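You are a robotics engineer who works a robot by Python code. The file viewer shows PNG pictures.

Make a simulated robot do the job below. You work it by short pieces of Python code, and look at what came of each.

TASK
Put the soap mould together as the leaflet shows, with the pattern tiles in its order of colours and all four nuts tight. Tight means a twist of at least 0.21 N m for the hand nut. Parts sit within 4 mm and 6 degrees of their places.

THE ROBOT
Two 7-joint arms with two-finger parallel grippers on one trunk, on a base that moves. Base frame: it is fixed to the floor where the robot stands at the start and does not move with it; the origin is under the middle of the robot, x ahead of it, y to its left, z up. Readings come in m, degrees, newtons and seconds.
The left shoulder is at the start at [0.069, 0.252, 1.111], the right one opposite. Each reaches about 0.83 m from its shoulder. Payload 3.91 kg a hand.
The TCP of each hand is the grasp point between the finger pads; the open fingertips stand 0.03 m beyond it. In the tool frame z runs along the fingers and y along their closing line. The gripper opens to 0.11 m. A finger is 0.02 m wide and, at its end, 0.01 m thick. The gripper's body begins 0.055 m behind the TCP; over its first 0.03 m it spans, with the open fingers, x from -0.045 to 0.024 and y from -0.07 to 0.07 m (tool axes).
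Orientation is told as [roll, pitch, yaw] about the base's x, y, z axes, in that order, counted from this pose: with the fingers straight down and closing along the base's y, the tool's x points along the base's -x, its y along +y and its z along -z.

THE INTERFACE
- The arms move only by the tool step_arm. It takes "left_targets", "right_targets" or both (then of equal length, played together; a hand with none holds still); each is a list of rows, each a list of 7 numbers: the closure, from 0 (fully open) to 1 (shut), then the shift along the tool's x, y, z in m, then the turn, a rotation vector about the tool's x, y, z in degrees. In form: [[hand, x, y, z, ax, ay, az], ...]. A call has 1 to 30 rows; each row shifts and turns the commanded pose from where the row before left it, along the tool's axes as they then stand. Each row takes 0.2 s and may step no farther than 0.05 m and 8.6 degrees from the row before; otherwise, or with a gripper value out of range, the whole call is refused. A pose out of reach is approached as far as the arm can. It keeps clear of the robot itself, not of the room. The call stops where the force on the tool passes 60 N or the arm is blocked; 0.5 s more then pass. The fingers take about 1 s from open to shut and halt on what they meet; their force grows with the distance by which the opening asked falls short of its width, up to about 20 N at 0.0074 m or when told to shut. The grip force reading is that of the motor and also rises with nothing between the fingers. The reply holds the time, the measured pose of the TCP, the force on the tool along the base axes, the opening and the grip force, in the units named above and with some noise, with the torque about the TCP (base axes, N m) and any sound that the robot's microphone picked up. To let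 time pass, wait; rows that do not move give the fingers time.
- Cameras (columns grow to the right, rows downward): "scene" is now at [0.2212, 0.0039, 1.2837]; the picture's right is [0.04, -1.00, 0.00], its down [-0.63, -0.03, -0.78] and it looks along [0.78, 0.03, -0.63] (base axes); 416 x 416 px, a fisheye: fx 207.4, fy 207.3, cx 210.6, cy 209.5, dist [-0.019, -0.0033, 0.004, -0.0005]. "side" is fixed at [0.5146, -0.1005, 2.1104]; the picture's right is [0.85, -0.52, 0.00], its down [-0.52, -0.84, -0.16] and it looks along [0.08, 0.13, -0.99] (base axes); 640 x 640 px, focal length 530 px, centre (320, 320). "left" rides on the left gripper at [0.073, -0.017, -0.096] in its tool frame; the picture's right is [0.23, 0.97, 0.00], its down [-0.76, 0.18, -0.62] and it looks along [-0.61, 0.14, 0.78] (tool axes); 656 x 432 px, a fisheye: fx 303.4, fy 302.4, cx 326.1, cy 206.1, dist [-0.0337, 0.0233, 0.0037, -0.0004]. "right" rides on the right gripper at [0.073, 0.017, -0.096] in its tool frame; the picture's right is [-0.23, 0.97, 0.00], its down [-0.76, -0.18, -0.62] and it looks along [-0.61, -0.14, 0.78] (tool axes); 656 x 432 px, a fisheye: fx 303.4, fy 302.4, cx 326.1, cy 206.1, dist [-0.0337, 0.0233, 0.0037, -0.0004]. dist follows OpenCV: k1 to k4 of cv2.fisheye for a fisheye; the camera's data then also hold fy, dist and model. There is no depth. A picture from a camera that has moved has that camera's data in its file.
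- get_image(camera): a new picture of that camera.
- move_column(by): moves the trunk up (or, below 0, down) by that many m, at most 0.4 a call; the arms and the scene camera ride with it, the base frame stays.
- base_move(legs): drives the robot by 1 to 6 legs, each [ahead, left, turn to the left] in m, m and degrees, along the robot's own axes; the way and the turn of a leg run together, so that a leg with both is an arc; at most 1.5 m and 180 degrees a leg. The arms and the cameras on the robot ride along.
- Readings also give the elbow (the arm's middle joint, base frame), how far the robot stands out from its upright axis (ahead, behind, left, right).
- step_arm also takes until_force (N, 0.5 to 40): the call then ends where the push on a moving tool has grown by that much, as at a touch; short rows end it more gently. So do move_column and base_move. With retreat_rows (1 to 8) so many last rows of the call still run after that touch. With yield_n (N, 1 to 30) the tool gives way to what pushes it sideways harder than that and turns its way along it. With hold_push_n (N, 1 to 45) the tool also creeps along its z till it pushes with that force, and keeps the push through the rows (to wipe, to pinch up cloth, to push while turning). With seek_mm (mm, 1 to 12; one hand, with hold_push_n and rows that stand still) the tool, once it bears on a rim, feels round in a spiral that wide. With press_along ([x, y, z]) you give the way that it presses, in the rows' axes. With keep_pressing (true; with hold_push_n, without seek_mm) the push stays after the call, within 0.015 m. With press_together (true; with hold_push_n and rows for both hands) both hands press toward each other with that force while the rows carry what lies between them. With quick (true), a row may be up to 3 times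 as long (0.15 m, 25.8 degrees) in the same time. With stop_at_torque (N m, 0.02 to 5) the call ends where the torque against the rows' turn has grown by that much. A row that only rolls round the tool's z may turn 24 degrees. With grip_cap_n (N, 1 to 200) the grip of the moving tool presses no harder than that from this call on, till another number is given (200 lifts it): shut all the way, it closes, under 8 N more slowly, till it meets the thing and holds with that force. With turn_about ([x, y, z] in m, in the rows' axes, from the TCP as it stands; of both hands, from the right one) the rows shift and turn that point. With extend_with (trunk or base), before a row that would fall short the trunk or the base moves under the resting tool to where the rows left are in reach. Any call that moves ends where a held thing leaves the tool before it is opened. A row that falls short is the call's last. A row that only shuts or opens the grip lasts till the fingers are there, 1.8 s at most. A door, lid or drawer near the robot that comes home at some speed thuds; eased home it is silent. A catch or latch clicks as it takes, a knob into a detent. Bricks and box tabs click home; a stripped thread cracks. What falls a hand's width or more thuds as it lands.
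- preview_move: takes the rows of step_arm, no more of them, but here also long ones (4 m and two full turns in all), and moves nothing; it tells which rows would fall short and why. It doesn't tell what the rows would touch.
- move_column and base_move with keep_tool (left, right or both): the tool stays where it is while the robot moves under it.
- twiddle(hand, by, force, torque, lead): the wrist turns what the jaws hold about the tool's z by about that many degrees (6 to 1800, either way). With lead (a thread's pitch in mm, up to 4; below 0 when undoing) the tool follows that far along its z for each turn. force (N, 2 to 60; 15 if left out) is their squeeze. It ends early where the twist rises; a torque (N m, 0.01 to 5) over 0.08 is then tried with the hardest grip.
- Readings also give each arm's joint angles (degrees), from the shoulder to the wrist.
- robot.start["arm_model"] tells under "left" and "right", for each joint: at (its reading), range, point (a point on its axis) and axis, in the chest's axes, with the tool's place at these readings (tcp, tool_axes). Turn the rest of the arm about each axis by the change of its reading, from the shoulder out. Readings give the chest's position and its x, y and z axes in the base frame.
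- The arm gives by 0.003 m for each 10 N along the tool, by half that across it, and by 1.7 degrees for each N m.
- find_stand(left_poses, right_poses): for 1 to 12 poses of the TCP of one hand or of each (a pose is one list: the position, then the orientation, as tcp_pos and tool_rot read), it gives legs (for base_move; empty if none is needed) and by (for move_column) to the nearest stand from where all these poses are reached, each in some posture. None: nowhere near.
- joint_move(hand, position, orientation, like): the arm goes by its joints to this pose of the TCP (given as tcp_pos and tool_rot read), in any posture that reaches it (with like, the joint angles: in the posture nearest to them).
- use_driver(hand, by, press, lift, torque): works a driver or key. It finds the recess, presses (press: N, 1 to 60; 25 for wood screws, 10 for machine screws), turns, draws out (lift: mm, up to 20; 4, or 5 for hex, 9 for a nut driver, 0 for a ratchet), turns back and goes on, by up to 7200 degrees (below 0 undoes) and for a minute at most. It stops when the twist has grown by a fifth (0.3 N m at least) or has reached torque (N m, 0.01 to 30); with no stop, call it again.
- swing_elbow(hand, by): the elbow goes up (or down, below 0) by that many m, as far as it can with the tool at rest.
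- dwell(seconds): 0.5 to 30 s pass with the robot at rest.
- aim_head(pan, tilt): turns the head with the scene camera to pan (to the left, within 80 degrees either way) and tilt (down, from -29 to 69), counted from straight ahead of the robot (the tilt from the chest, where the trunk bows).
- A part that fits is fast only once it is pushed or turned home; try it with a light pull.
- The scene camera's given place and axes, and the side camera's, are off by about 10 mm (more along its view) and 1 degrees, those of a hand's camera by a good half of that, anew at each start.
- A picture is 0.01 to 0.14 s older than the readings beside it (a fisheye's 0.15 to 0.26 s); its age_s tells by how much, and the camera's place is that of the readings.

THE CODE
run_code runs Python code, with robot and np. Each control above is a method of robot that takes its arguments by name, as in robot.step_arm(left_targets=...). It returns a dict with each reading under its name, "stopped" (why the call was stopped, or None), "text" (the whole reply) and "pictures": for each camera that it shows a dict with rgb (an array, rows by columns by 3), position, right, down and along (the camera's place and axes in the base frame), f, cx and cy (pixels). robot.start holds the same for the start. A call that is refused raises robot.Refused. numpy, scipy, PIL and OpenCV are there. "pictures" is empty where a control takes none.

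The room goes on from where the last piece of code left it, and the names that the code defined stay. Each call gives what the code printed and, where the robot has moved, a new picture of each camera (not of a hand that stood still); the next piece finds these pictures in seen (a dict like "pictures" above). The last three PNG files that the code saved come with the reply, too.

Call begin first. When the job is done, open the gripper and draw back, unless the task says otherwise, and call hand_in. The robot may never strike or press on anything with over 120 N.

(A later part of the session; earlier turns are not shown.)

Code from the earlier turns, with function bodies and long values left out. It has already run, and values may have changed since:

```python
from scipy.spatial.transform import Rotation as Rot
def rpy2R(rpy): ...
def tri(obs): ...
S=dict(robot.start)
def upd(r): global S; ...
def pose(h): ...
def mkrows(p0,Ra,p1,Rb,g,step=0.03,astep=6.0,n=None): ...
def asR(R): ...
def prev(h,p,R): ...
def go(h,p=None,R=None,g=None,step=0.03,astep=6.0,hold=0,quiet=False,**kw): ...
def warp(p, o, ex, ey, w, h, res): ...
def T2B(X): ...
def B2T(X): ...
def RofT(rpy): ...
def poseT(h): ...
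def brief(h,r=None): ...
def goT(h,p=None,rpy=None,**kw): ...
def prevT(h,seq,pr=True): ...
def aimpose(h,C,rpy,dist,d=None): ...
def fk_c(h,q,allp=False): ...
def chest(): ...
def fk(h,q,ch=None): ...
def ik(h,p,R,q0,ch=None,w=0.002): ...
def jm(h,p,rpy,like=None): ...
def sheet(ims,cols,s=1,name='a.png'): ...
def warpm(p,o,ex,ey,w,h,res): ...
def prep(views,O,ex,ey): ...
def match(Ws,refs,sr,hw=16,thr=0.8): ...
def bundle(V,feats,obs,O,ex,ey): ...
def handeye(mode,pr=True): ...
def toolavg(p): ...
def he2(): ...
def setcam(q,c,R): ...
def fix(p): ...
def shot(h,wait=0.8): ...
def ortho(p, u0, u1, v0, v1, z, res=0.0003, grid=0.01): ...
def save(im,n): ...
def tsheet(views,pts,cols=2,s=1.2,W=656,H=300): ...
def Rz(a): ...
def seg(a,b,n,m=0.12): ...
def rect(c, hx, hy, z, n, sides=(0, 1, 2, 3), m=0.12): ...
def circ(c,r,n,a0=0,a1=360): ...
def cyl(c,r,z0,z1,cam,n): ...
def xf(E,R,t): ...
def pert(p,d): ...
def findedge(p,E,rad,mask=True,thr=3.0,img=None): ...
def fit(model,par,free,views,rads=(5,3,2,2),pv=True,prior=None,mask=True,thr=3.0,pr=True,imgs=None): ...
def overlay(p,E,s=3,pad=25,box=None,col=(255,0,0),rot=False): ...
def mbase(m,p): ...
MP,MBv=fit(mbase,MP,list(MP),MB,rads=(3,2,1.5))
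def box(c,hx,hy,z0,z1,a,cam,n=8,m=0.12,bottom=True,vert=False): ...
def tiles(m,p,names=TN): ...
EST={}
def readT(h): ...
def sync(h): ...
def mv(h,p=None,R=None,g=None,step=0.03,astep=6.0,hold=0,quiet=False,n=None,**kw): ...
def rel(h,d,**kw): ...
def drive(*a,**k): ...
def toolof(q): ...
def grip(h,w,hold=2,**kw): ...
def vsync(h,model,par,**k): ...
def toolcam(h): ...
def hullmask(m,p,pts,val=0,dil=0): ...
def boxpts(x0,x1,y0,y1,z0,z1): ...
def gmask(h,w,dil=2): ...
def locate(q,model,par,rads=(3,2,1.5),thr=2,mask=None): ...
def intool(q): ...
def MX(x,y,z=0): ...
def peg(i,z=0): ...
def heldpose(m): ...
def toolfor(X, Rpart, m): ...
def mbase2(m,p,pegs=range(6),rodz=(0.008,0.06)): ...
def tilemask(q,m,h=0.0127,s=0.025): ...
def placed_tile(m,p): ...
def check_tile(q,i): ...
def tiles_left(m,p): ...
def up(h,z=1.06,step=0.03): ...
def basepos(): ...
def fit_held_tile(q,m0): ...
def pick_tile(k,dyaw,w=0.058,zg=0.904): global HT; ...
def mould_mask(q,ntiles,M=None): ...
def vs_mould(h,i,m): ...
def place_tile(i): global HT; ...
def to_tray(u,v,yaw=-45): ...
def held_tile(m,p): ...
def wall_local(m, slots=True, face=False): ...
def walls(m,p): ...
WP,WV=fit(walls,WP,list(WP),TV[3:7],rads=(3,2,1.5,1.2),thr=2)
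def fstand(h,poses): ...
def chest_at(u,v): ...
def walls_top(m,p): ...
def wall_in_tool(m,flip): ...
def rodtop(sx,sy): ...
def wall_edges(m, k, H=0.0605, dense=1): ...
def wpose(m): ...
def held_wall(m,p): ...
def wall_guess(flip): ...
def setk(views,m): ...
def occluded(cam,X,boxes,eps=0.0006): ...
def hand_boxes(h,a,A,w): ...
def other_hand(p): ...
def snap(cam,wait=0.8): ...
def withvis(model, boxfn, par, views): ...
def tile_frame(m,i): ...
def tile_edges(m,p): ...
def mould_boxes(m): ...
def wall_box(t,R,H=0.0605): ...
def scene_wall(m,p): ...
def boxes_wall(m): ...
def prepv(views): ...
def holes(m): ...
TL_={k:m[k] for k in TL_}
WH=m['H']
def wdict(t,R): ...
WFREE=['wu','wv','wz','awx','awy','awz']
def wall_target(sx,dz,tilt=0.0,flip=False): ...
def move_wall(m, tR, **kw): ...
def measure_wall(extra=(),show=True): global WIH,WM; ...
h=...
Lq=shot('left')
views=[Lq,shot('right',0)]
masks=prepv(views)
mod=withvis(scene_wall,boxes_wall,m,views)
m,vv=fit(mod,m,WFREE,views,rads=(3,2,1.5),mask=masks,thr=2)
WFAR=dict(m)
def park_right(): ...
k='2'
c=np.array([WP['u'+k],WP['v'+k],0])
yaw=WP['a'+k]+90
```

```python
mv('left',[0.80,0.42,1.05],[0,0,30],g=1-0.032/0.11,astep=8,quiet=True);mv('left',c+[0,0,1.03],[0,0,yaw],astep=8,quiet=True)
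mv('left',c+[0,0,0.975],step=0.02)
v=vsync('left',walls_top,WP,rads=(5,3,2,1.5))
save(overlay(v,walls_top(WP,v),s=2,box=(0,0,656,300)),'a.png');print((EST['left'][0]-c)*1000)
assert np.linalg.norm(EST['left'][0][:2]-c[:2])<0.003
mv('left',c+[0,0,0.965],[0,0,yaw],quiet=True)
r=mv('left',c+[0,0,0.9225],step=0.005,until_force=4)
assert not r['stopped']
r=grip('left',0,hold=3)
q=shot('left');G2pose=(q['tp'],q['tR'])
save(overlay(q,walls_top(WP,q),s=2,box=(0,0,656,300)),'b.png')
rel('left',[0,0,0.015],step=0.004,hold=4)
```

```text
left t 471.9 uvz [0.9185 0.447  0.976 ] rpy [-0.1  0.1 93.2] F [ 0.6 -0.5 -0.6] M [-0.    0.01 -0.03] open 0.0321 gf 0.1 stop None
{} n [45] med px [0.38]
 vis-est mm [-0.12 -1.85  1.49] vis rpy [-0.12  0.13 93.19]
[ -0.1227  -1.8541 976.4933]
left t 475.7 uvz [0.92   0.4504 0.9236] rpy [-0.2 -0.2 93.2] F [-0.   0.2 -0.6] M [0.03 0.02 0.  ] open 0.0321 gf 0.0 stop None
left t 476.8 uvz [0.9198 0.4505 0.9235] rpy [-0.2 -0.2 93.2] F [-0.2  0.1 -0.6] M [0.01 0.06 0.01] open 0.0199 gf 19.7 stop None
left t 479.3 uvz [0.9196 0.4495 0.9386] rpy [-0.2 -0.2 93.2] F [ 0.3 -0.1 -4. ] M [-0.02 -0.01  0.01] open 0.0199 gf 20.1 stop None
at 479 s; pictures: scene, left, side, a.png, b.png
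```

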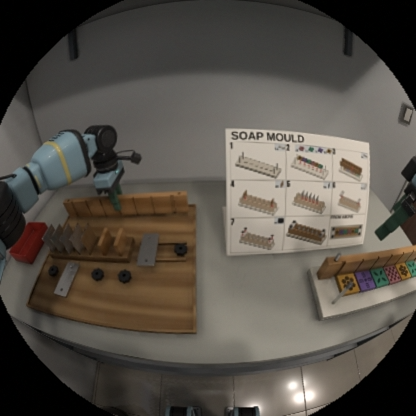

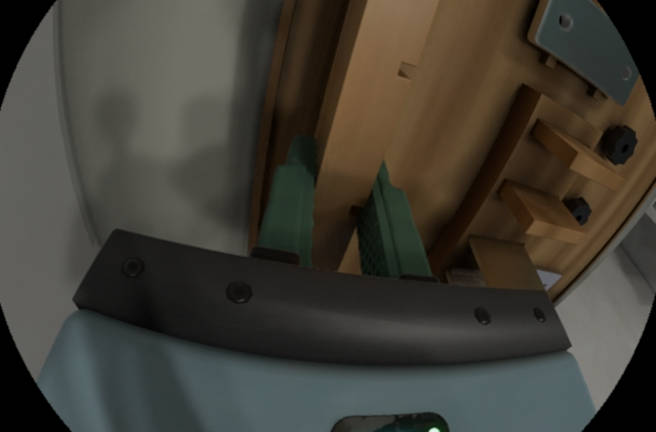

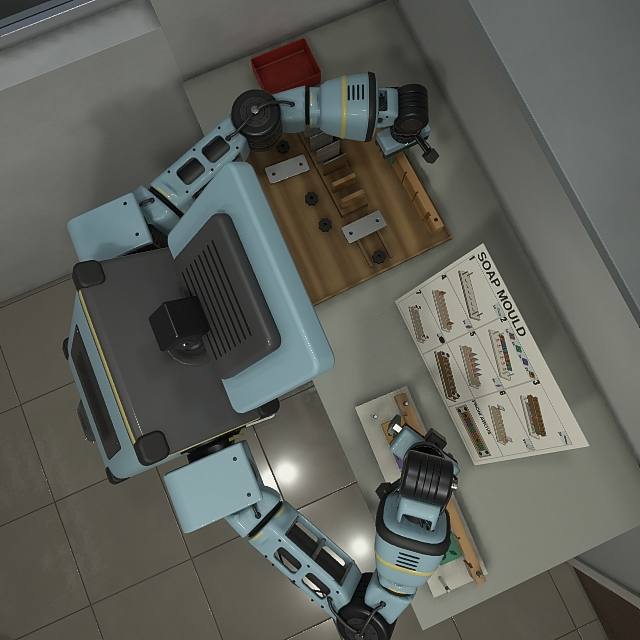

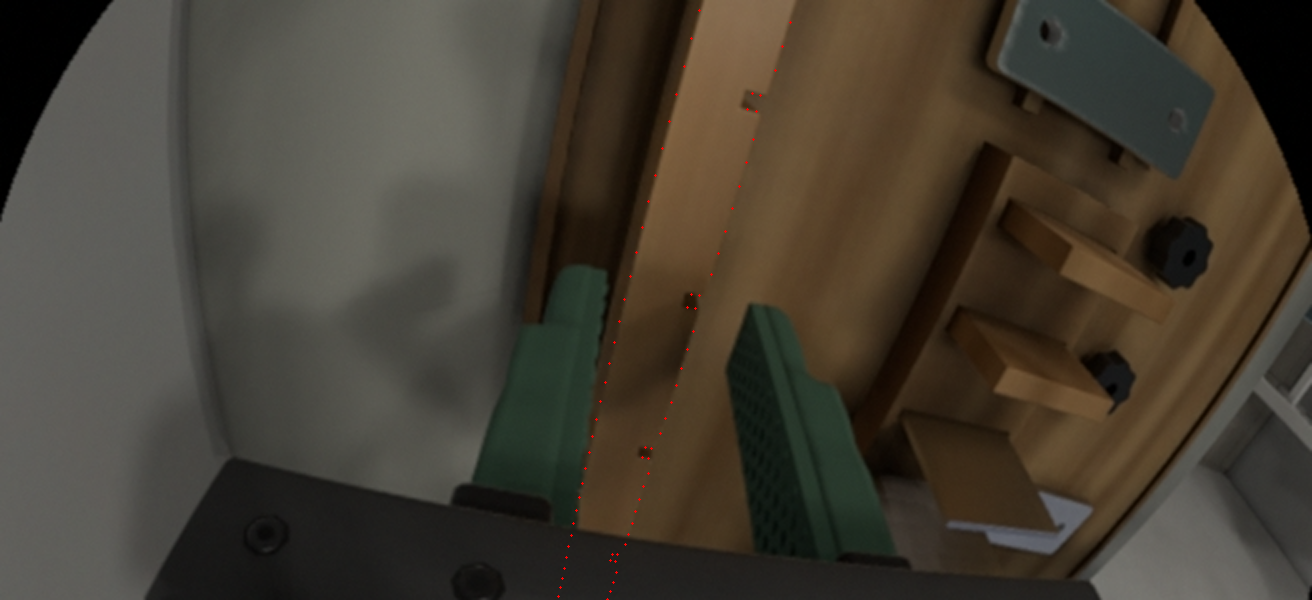

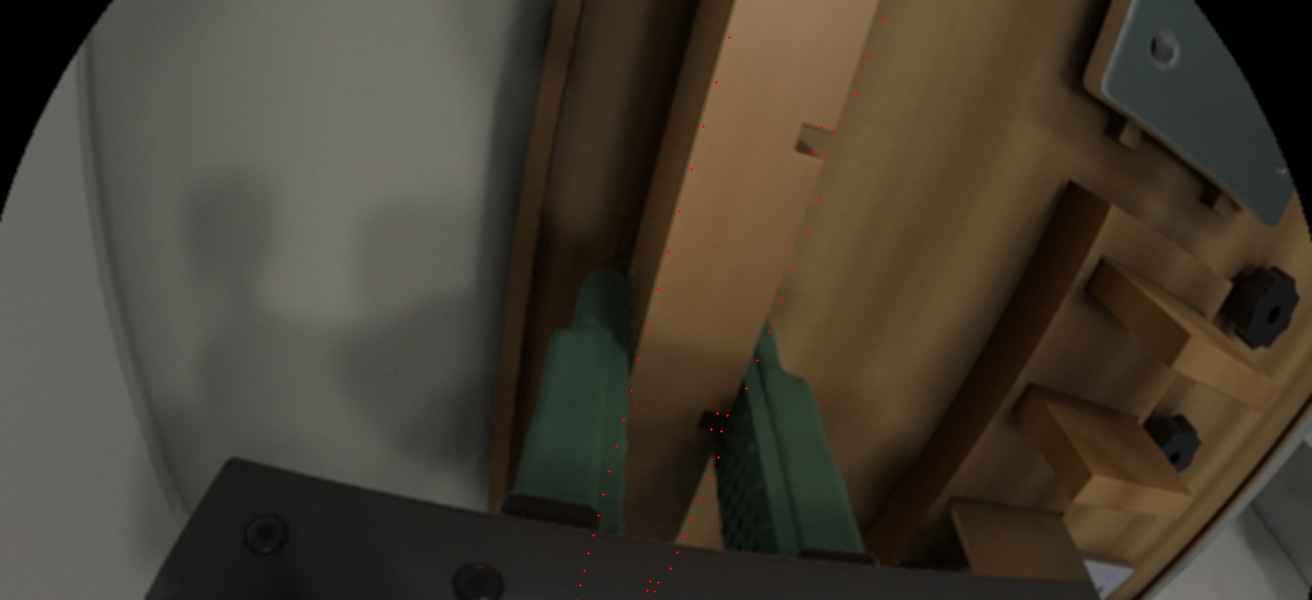

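```python
sync('left');up('left',1.04,step=0.015)
mv('left',[0.80,0.42,1.04],[0,0,90],step=0.02);print(B2T(S['left_elbow']))
mv('left',None,[0,0,0],astep=4);print(B2T(S['left_elbow']))
mv('left',None,[0,0,-90],astep=4)
b=basepos();mv('left',[b[0]+0.45,b[1]+0.17,1.07],[0,0,-90],step=0.02)
drive(0.20,-0.42)
c=MX(-MP['rx'],0,MP['rh']+WH+0.012-0.008)
mv('left',[c[0],c[1],1.07],[0,0,-90+MP['a']],step=0.02);mv('left',c,step=0.01)
mv('right',[0.64,-0.68,1.08],[0,-20,60],quiet=True);mv('right',[0.615,-0.555,1.03],[0,-38,95])
```

```text
left t 482.9 uvz [0.8013 0.4224 1.0402] rpy [ 0.3  0.2 90.2] F [-0.7 -0.4 -2.8] M [ 0.01  0.01 -0.01] open 0.0199 gf 20.4 stop None
[0.5716 0.6222 1.1853]
left t 488.0 uvz [0.8    0.4212 1.0421] rpy [-0.1  0.2  0.4] F [ 0.6 -0.2 -2.7] M [ 0.02 -0.01  0.01] open 0.0199 gf 19.6 stop None
[0.5729 0.6244 1.1722]
left t 493.0 uvz [0.8016 0.421  1.0406] rpy [ -0.2   0.1 -89.8] F [-0.   0.1 -4.2] M [-0.03  0.01 -0.03] open 0.0199 gf 20.2 stop None
left t 494.8 uvz [0.6965 0.3437 1.0718] rpy [ -0.2   0.1 -89.7] F [ 0.7  0.4 -3.6] M [-0.01 -0.    0.02] open 0.0199 gf 19.3 stop None
base uv [ 0.1977 -0.4134] -8.4 stop None t 500.6
left t 501.6 uvz [ 0.6164 -0.2757  1.0694] rpy [ -0.2   0.3 -90.7] F [ 0.5 -0.6 -2.9] M [-0.01 -0.   -0.03] open 0.0199 gf 19.5 stop None
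left t 502.9 uvz [ 0.6167 -0.2751  1.0351] rpy [ -0.2   0.2 -90.7] F [ 0.1 -0.4 -3.3] M [0. 0. 0.] open 0.0199 gf 20.0 stop None
right t 506.3 uvz [ 0.6154 -0.5532  1.0292] rpy [ -0.1 -38.2  95.4] F [ 0.  -0.1  0.7] M [0.01 0.02 0.  ] open 0.1102 gf 0.1 stop None
at 506 s; pictures: scene, right, left, side
```

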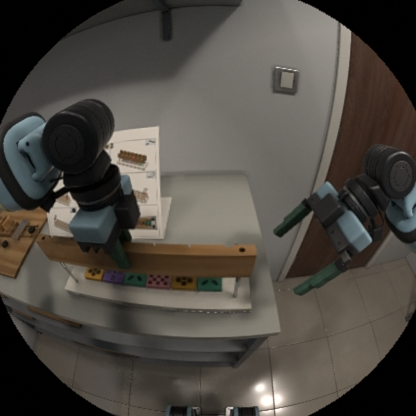

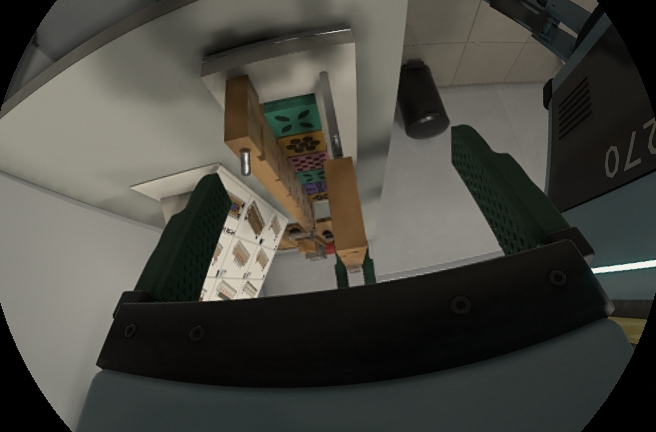

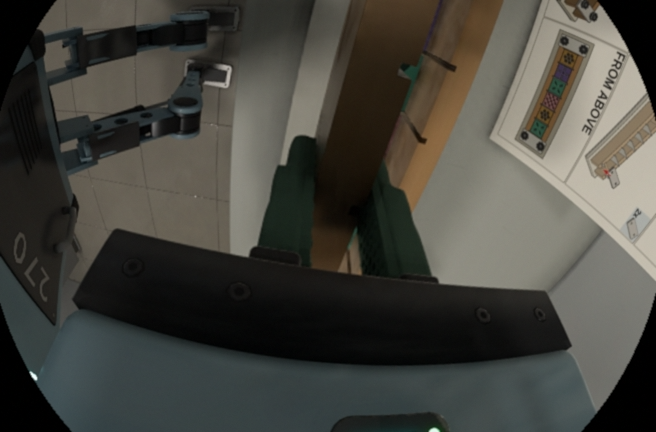

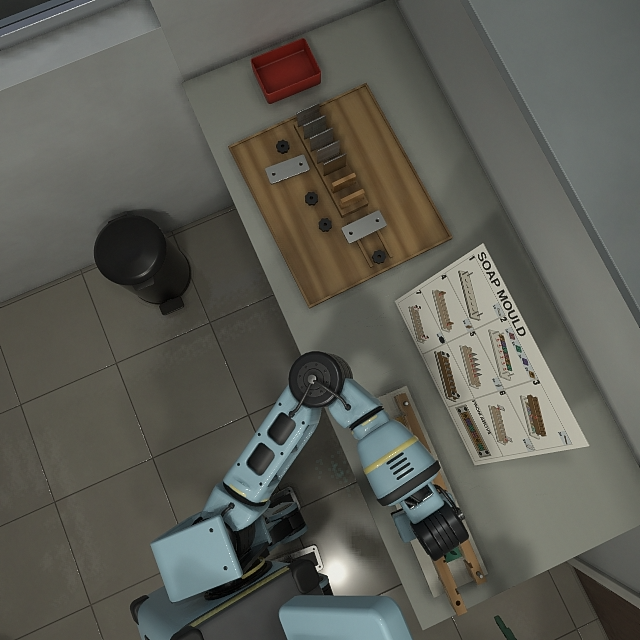

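```python
L0=shot('left');RA=shot('right',0)
r=prevT('right',[([0.66,-0.58,1.05],[0,-30,110]),([0.715,-0.535,1.06],[0,-28,130])])
mv('right',[0.66,-0.58,1.05],[0,-30,110],quiet=True);mv('right',[0.715,-0.535,1.06],[0,-28,130]);RB=shot('right')
mv('right',[0.66,-0.58,1.05],[0,-30,110],quiet=True);mv('right',[0.63,-0.555,1.05],[0,-32,100]);RC=shot('right')
FW={'f'+k[1:]:WFAR[k] for k in('wu','wv','wz')};FW.update(afx=0.,afy=0.,afz=WFAR['awz'])
def fpose(m): return np.array([m['fu'],m['fv'],m['fz']]),Rot.from_euler('xyz',[m['afx'],m['afy'],m['afz']],degrees=True).as_matrix()
def far_wall(m,p):
    t,R=fpose(m);return xf(wall_edges(WP,Rz(MP['a']).T@(p['p0']-MX(MP['rx'],0,0.062)),WH),R,t)
def scene_wall(m,p): return np.vstack([mbase2(MP,p,pegs=[]),tile_edges(m,p),held_wall(m,p),far_wall(m,p)])
def boxes_wall(m): return mould_boxes(m)+[wall_box(*wpose(m),WH),wall_box(*fpose(m),WH)]
def wdict(t,R):
    e=Rot.from_matrix(R).as_euler('xyz',degrees=True);return dict(TL_,**FW,wu=t[0],wv=t[1],wz=t[2],awx=e[0],awy=e[1],awz=e[2],H=WH)
WIH=(np.array([0.0005,0,-0.0075]),rpy2R([0,0,90]).T)
views=[L0,RA,RB,RC];masks=prepv(views);m=wdict(L0['tp']+L0['tR']@WIH[0],L0['tR']@WIH[1]);setk(views,m);holes(m)
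mod=withvis(scene_wall,boxes_wall,m,views)
m,vv=fit(mod,m,WFREE+list(FW),views,rads=(4,3,2,1.5),mask=masks,thr=2,prior=dict(afx=0.1,afy=0.3))
h=holes(m)
a,A=toolof(vv[0]);t,R=wpose(m);WIH=(A.T@(t-a),A.T@R);print(WIH[0]*1000,Rot.from_matrix(WIH[1]@rpy2R([0,0,90])).as_euler('xyz',degrees=True))
sheet([overlay(p,mod(m,p),s=2,box=(0,0,656,300)) for p in(vv[0],vv[2],vv[3])],1,1,'a.png')
```

```text
every row is in reach
right t 509.4 uvz [ 0.7148 -0.5341  1.0589] rpy [  0.4 -28.1 130.1] F [-0.6  0.3 -0.7] M [ 0.02 -0.02 -0.02] open 0.1102 gf 0.1 stop None
right t 512.2 uvz [ 0.6293 -0.5566  1.0491] rpy [  0.  -32.1  99.9] F [-0.1 -0.4  0.1] M [ 0.03 -0.01  0.04] open 0.1102 gf 0.0 stop None
hole-rod (mm) left [-0.19  1.24 12.14] right [ 0.83  1.06 11.2 ]
{'wu': 617.02, 'wv': -274.09, 'wz': 1042.62, 'awx': -0.55, 'awy': -0.14, 'awz': 179.14, 'fu': 688.42, 'fv': -276.04, 'fz': 949.43, 'afx': 0.03, 'afy': -0.16, 'afz': -1.06} n [149, 616, 707, 623] med px [0.22, 0.25, 0.14, 0.24]
 view shifts mm [[0.2, 0.1, 0.4], [0.1, -0.5, 0.6], [0.5, 0.3, -0.3], [0.5, 0.5, -0.1]]
hole-rod (mm) left [ 0.43  1.8  12.9 ] right [0.64 1.63 9.31]
[ 0.5027 -0.1951 -6.5111] [-0.1172  0.4028  0.1256]
at 513 s; pictures: scene, right, side, a.png
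```

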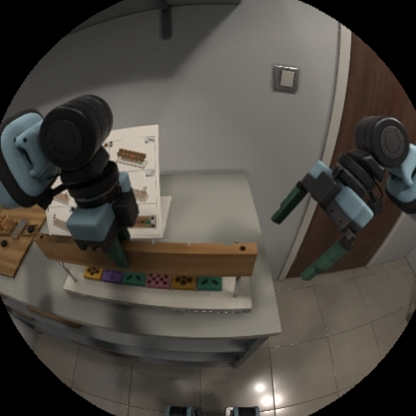

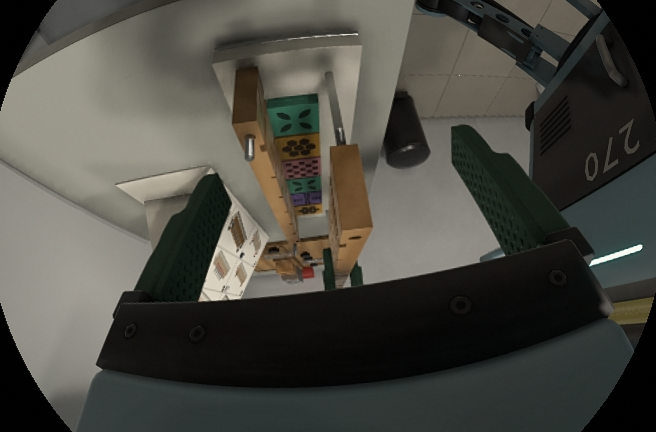

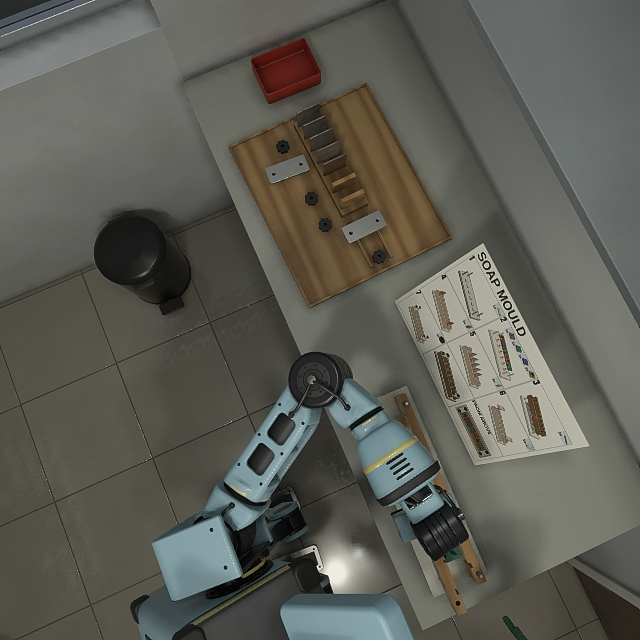

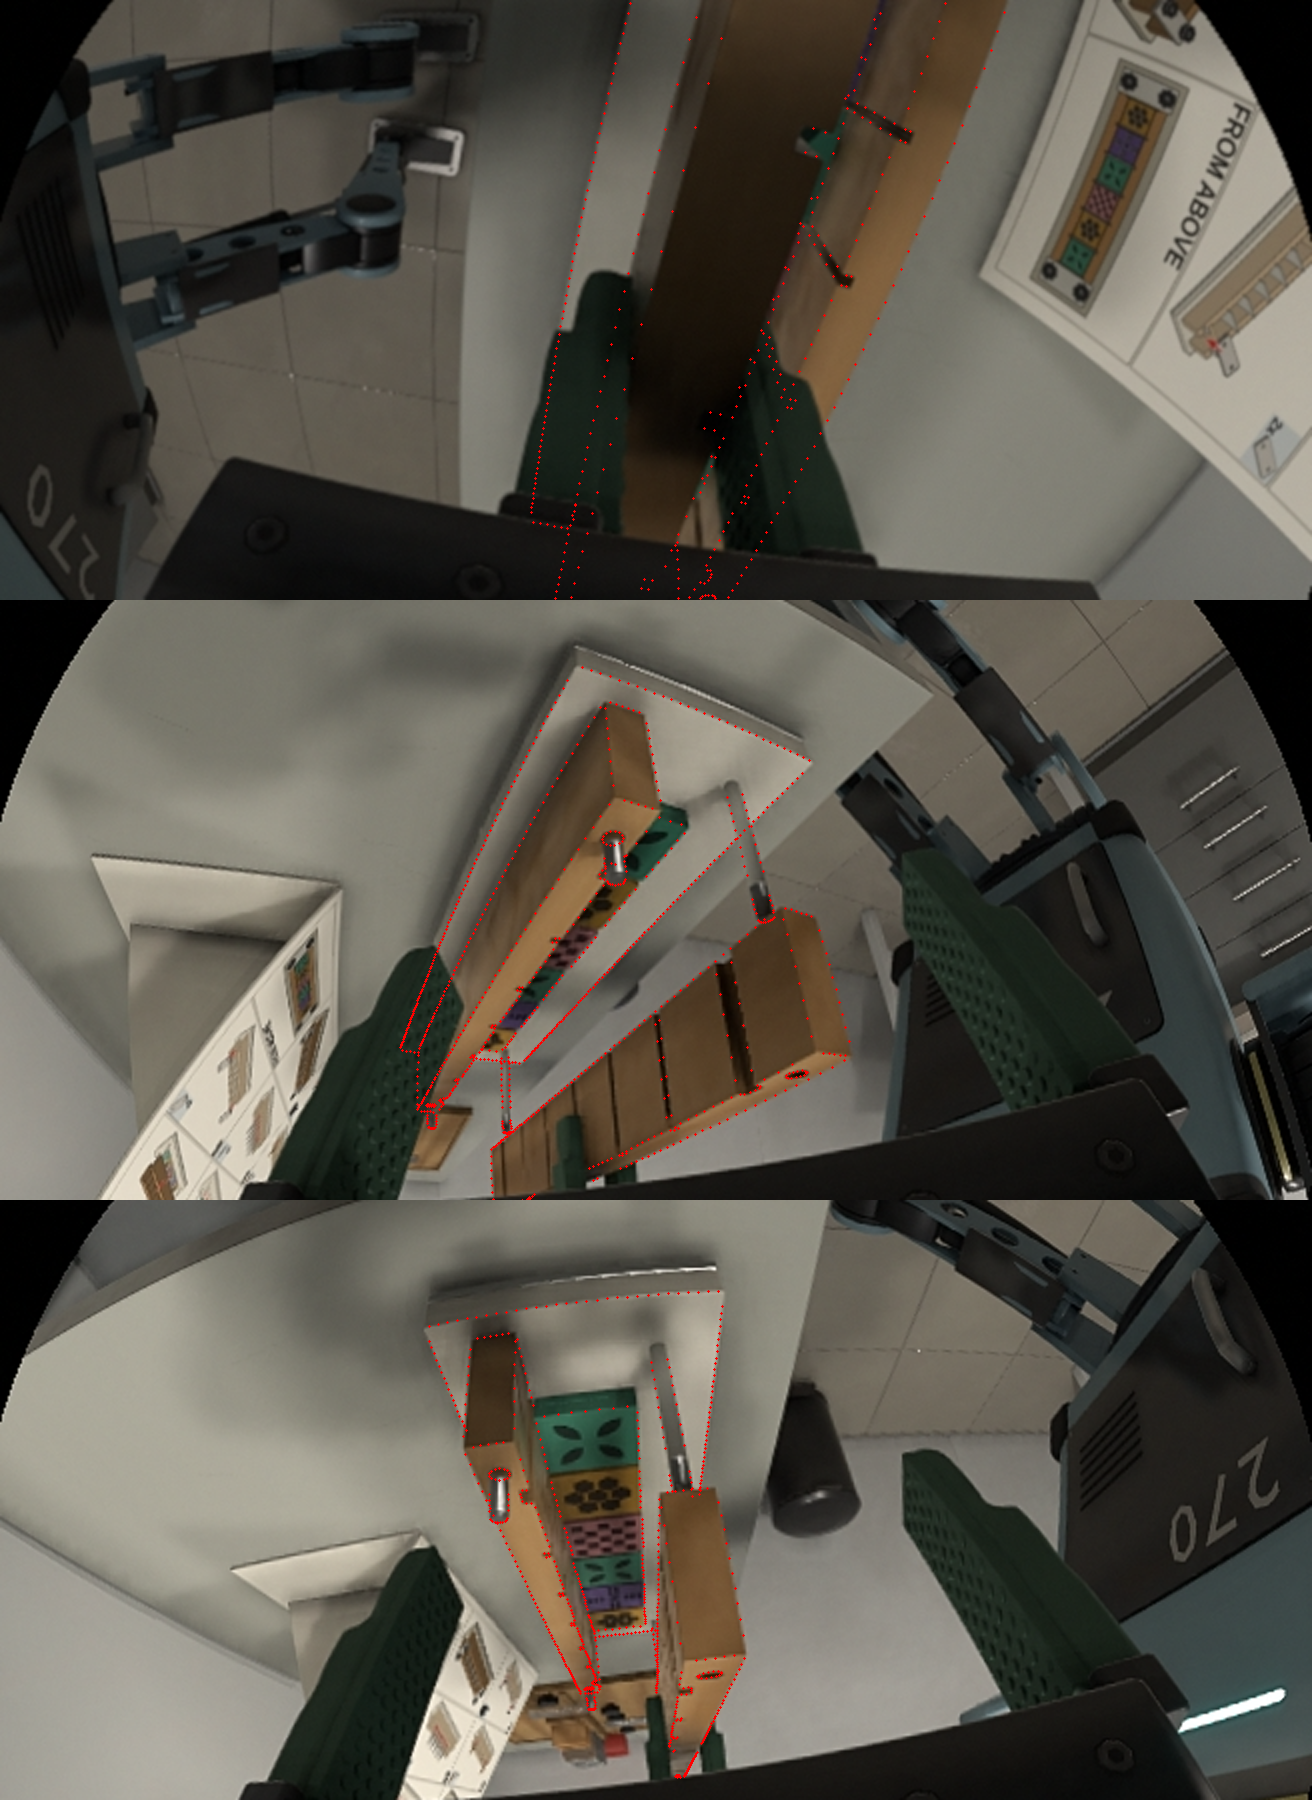

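```python
FW={k:m[k] for k in FW}
mv('right',[0.66,-0.58,1.05],[0,-30,110],quiet=True);mv('right',[0.70,-0.545,1.06],[0,-28,120],quiet=True)
for it in range(4):
    move_wall(m,wall_target(-1,0.005,0.3,flip=True),step=0.004,quiet=True);m,h=measure_wall()
    if np.abs(h[:,:2]).max()<0.55:break
```

```text
hole-rod (mm) left [-0.2   0.12  4.55] right [ 0.25 -0.07  4.8 ]
   lean [  0.04   0.47 179.18] in hand [ 0.5 -0.2 -6.3] F [-0.6 -0.3 -3. ] M [0.01 0.   0.  ]
at 516 s; pictures: scene, right, left, side, a.png
```

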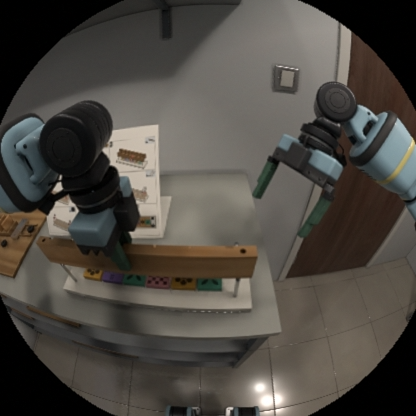

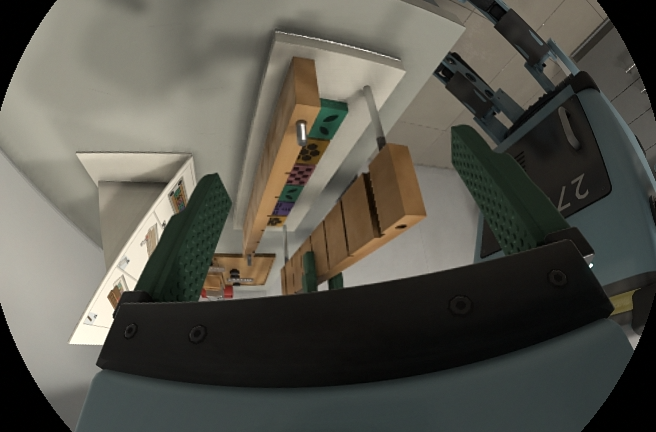

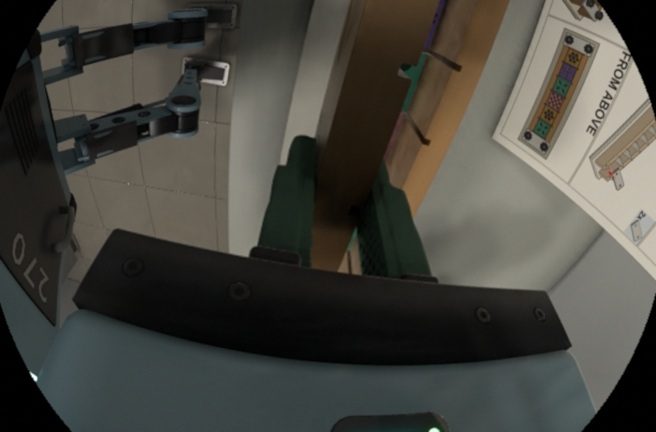

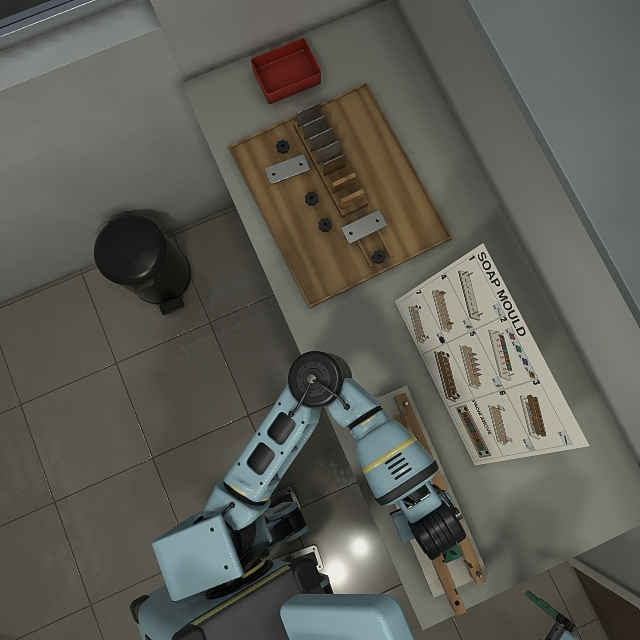

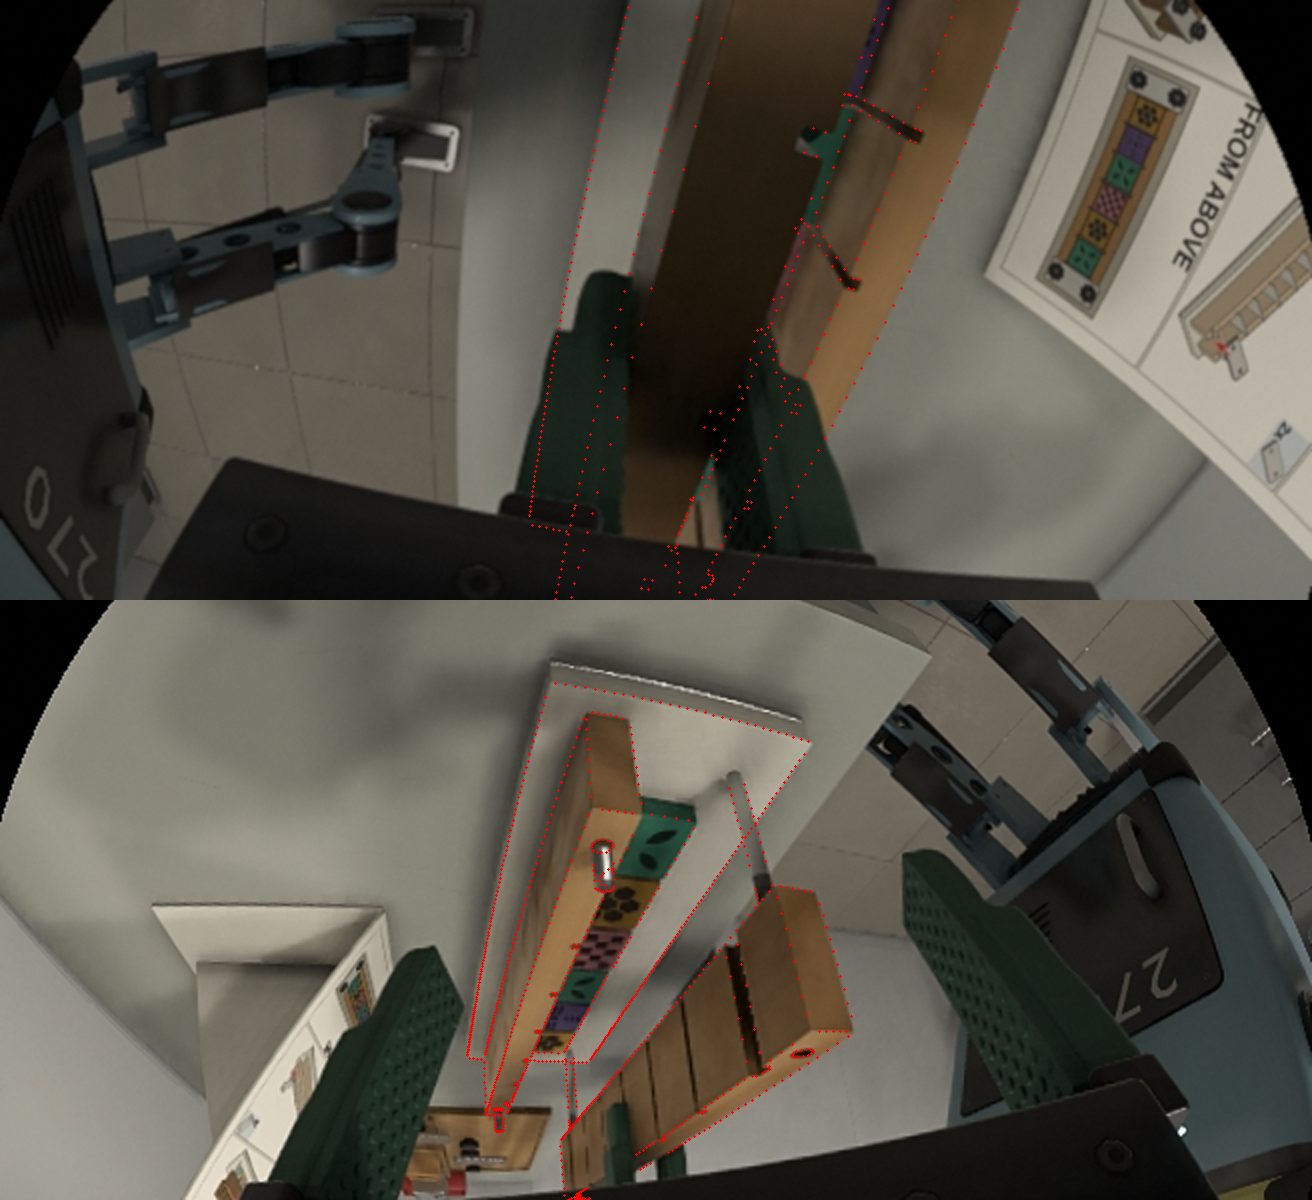

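```python
r=rel('left',[0,0,-0.011],step=0.001,until_force=2.5)
m,h=measure_wall()
if not r['stopped'] and h[:,2].max()<-3.5:
    for it in range(7):
        z=h[:,2].mean()/1000
        d=-0.5*h[:,:2].mean(0)/1000
        r=rel('left',[d[0],d[1],-min(0.015,0.0823+z+0.003)],step=0.002,until_force=5)
        m,h=measure_wall()
        if r['stopped'] or abs(m['awx'])>1.0 or h[:,2].max()<-81.5: break
```

```text
left t 518.8 uvz [ 0.6164 -0.2755  1.019 ] rpy [  0.3  -0.4 -90.7] F [-0.1 -0.2 -3.3] M [-0.04 -0.01 -0.06] open 0.0199 gf 20.3 stop None
hole-rod (mm) left [ 1.01  0.16 -6.16] right [ 0.5  -0.03 -5.97]
   lean [  0.03   0.38 179.03] in hand [ 0.4 -0.2 -6.4] F [-0.1 -0.  -2.9] M [ 0.01  0.02 -0.05]
left t 521.7 uvz [ 0.6151 -0.2765  1.0024] rpy [  0.3  -0.4 -90.7] F [-0.2  0.1 -4.1] M [0.01 0.03 0.02] open 0.0199 gf 19.8 stop None
hole-rod (mm) left [ -0.02   0.29 -21.39] right [ -0.3   0.1 -21.5]
   lean [ -0.02   0.4  179.07] in hand [ 0.6 -0.2 -6.4] F [-0.8 -0.1 -3.3] M [-0.01  0.02  0.  ]
left t 524.4 uvz [ 0.6161 -0.2765  0.9893] rpy [  0.3  -0.4 -90.6] F [ 1.1  0.5 -3.2] M [-0.04  0.    0.01] open 0.0199 gf 19.7 stop None
hole-rod (mm) left [  0.02   0.29 -36.39] right [  0.16   0.11 -35.8 ]
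   lean [  0.09   0.32 179.13] in hand [ 0.4 -0.1 -6.1] F [ 0.3 -0.7 -3.4] M [-0.    0.03  0.  ]
left t 527.3 uvz [ 0.6145 -0.2765  0.9735] rpy [  0.3  -0.4 -90.7] F [ 0.6 -0.5 -3.3] M [-0.02 -0.01 -0.02] open 0.0199 gf 20.2 stop None
hole-rod (mm) left [  0.07   0.14 -52.14] right [ -0.75  -0.05 -51.73]
   lean [  0.06   0.28 178.98] in hand [ 0.6 -0.1 -6.1] F [ 0.5  0.1 -3.6] M [-0.    0.02 -0.05]
left t 530.1 uvz [ 0.6146 -0.2763  0.9569] rpy [  0.2  -0.4 -90.7] F [ 0.3  0.8 -3.7] M [-0.03 -0.03 -0.09] open 0.0199 gf 19.9 stop None
hole-rod (mm) left [  0.27  -0.08 -67.69] right [ -0.48  -0.26 -67.3 ]
   lean [  0.06   0.43 178.99] in hand [ 0.6 -0.  -5.9] F [ 0.1  0.7 -3.7] M [-0.02 -0.   -0.06]
left t 532.9 uvz [ 0.6151 -0.2753  0.9433] rpy [  0.2  -0.3 -90.8] F [-0.2  1.5 -3.4] M [-0.01 -0.02  0.09] open 0.0199 gf 19.8 stop None
hole-rod (mm) left [  0.08   0.16 -81.69] right [ -0.49  -0.03 -82.64]
   lean [ -0.15   0.24 179.02] in hand [ 0.7 -0.1 -6.2] F [ 1.3  1.3 -3.2] M [ 0.03  0.   -0.05]
at 534 s; pictures: scene, left, side, a.png
```

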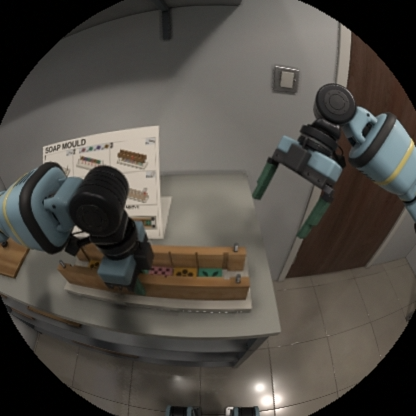

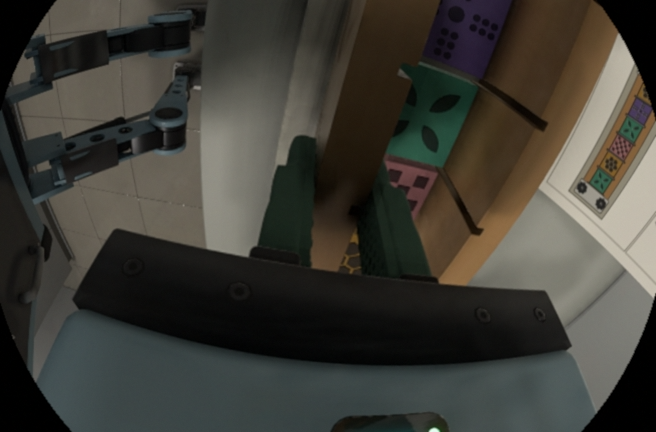

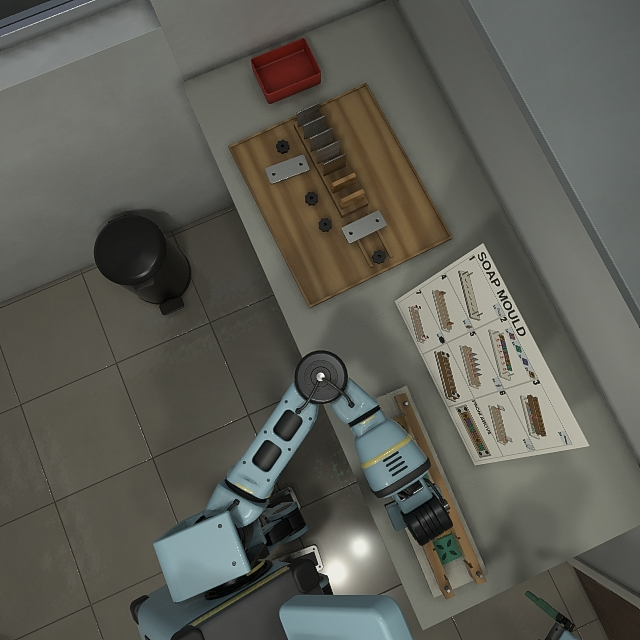

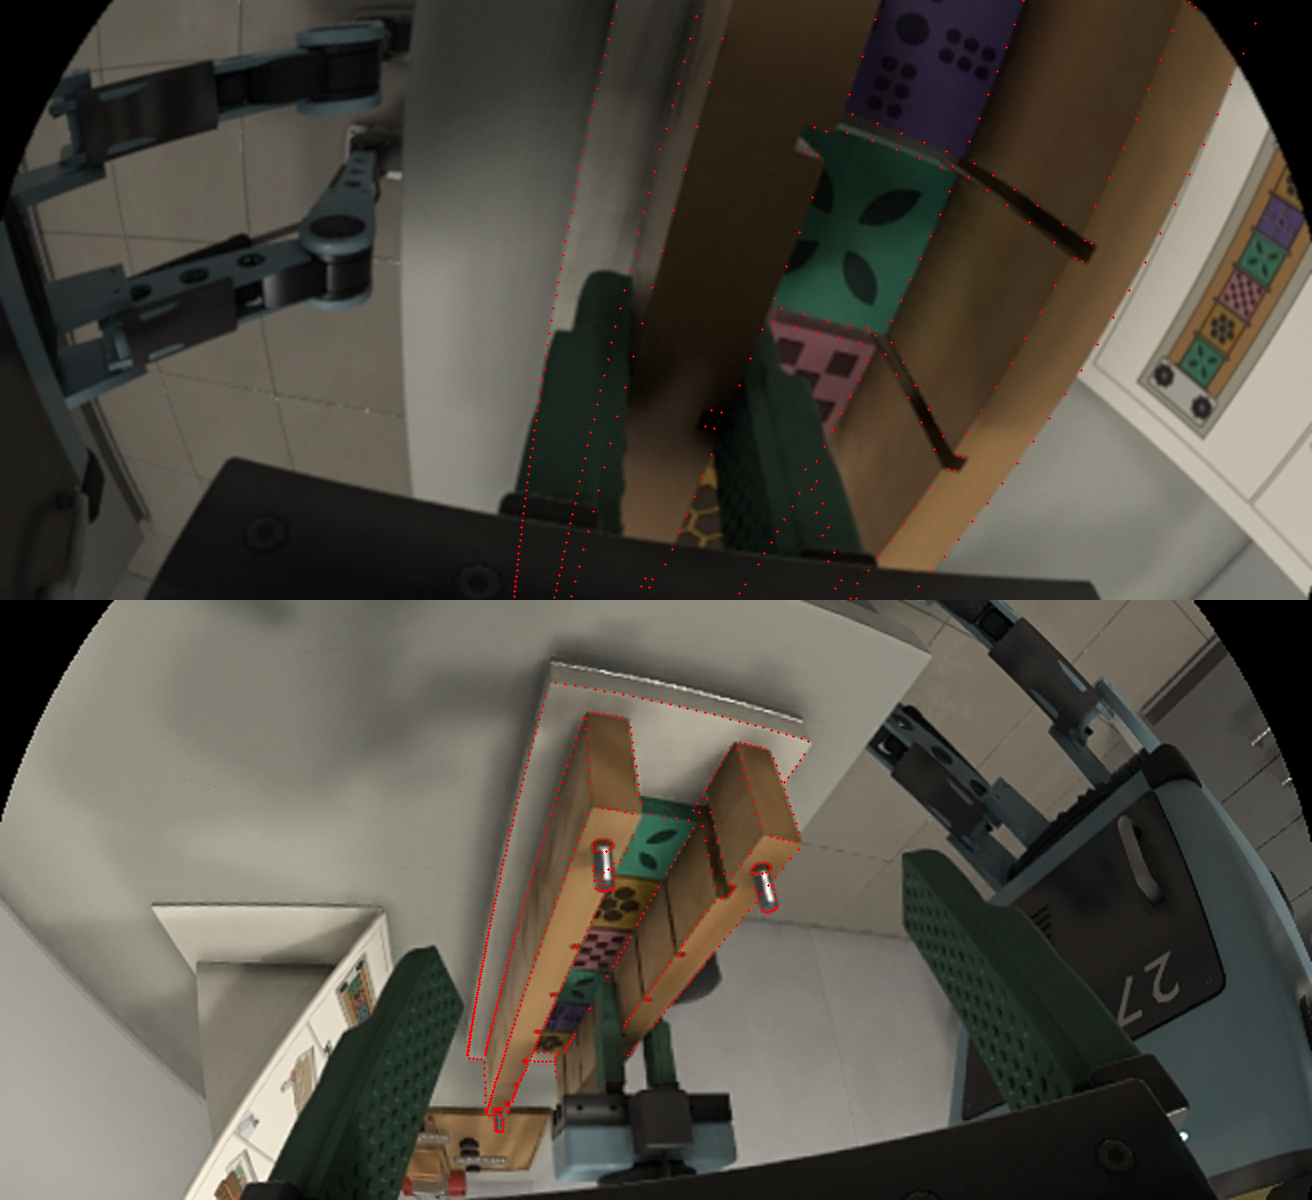

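```python
r=rel('left',[0,0,-0.004],step=0.001,until_force=6)
m,h=measure_wall(show=False)
grip('left',0.03)
sync('left');rel('left',[0,0,0.05],step=0.01,quiet=True);up('left',1.06)
b=basepos();mv('left',[b[0]+0.455,b[1]+0.40,1.07],[0,0,-45],astep=8,quiet=True)
SV=[]
mv('right',[0.68,-0.52,1.08],[0,-10,60],quiet=True)
for p,rp in (([0.685,-0.43,1.05],[0,0,0]),([0.685,-0.30,1.05],[0,0,0]),([0.68,-0.17,1.05],[0,0,20]),([0.65,-0.13,1.04],[0,0,90]),([0.65,-0.40,1.04],[0,0,90])):
    r=mv('right',p,rp,astep=8,quiet=True);SV.append(shot('right'))
WNEAR=dict(m)
masks=prepv(SV);m=dict(m);setk(SV,m)
mod=withvis(scene_wall,boxes_wall,m,SV)
m,vv=fit(mod,m,WFREE+list(FW),SV,rads=(3,2,1.5),mask=masks,thr=2,prior=dict(afx=0.1,afy=0.3,awx=0.1,awy=0.3));holes(m)
sheet([overlay(p,mod(m,p),s=2,box=(0,0,656,260)) for p in(vv[0],vv[2],vv[3])],1,1,'a.png')
```

```text
left t 535.0 uvz [ 0.615  -0.2752  0.9433] rpy [  0.3  -0.3 -90.8] F [ 0.3  0.7 -2.3] M [ 0.08 -0.01  0.01] open 0.0199 gf 19.9 stop stopped in row 4 (left hand): the force on the tool changed by as much as was asked; the commanded pose now lies on the row's line, as far along as the tool got
hole-rod (mm) left [  0.03   0.28 -81.5 ] right [ -0.29   0.09 -82.64]
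   lean [ -0.17   0.34 179.06] in hand [ 0.6 -0.1 -6.2] F [-0.2 -0.6 -3.3] M [0.08 0.02 0.03]
left t 536.9 uvz [ 0.6151 -0.2752  0.9433] rpy [  0.3  -0.3 -90.8] F [-0.  -0.4 -1.3] M [-0.05 -0.01  0.04] open 0.0299 gf 0.0 stop None
  ! off by [   3.5 -117.7    1.3] 18.0
  ! off by [  33.7 -158.    12.2] 88.2
{'wu': 616.12, 'wv': -275.83, 'wz': 949.25, 'awx': -0.06, 'awy': 0.3, 'awz': 179.18, 'fu': 688.29, 'fv': -276.29, 'fz': 949.17, 'afx': 0.05, 'afy': -0.19, 'afz': -0.98} n [410, 593, 608, 610, 492] med px [0.22, 0.2, 0.21, 0.19, 0.25]
 view shifts mm [[0.0, 0.0, 0.2], [-0.0, 0.6, -0.4], [0.3, 0.3, -1.0], [0.2, 0.4, -1.0], [0.9, -0.0, -0.1]]
hole-rod (mm) left [ -0.11  -0.46 -82.06] right [  0.37  -0.65 -82.48]
at 556 s; pictures: scene, right, left, side, a.png
```

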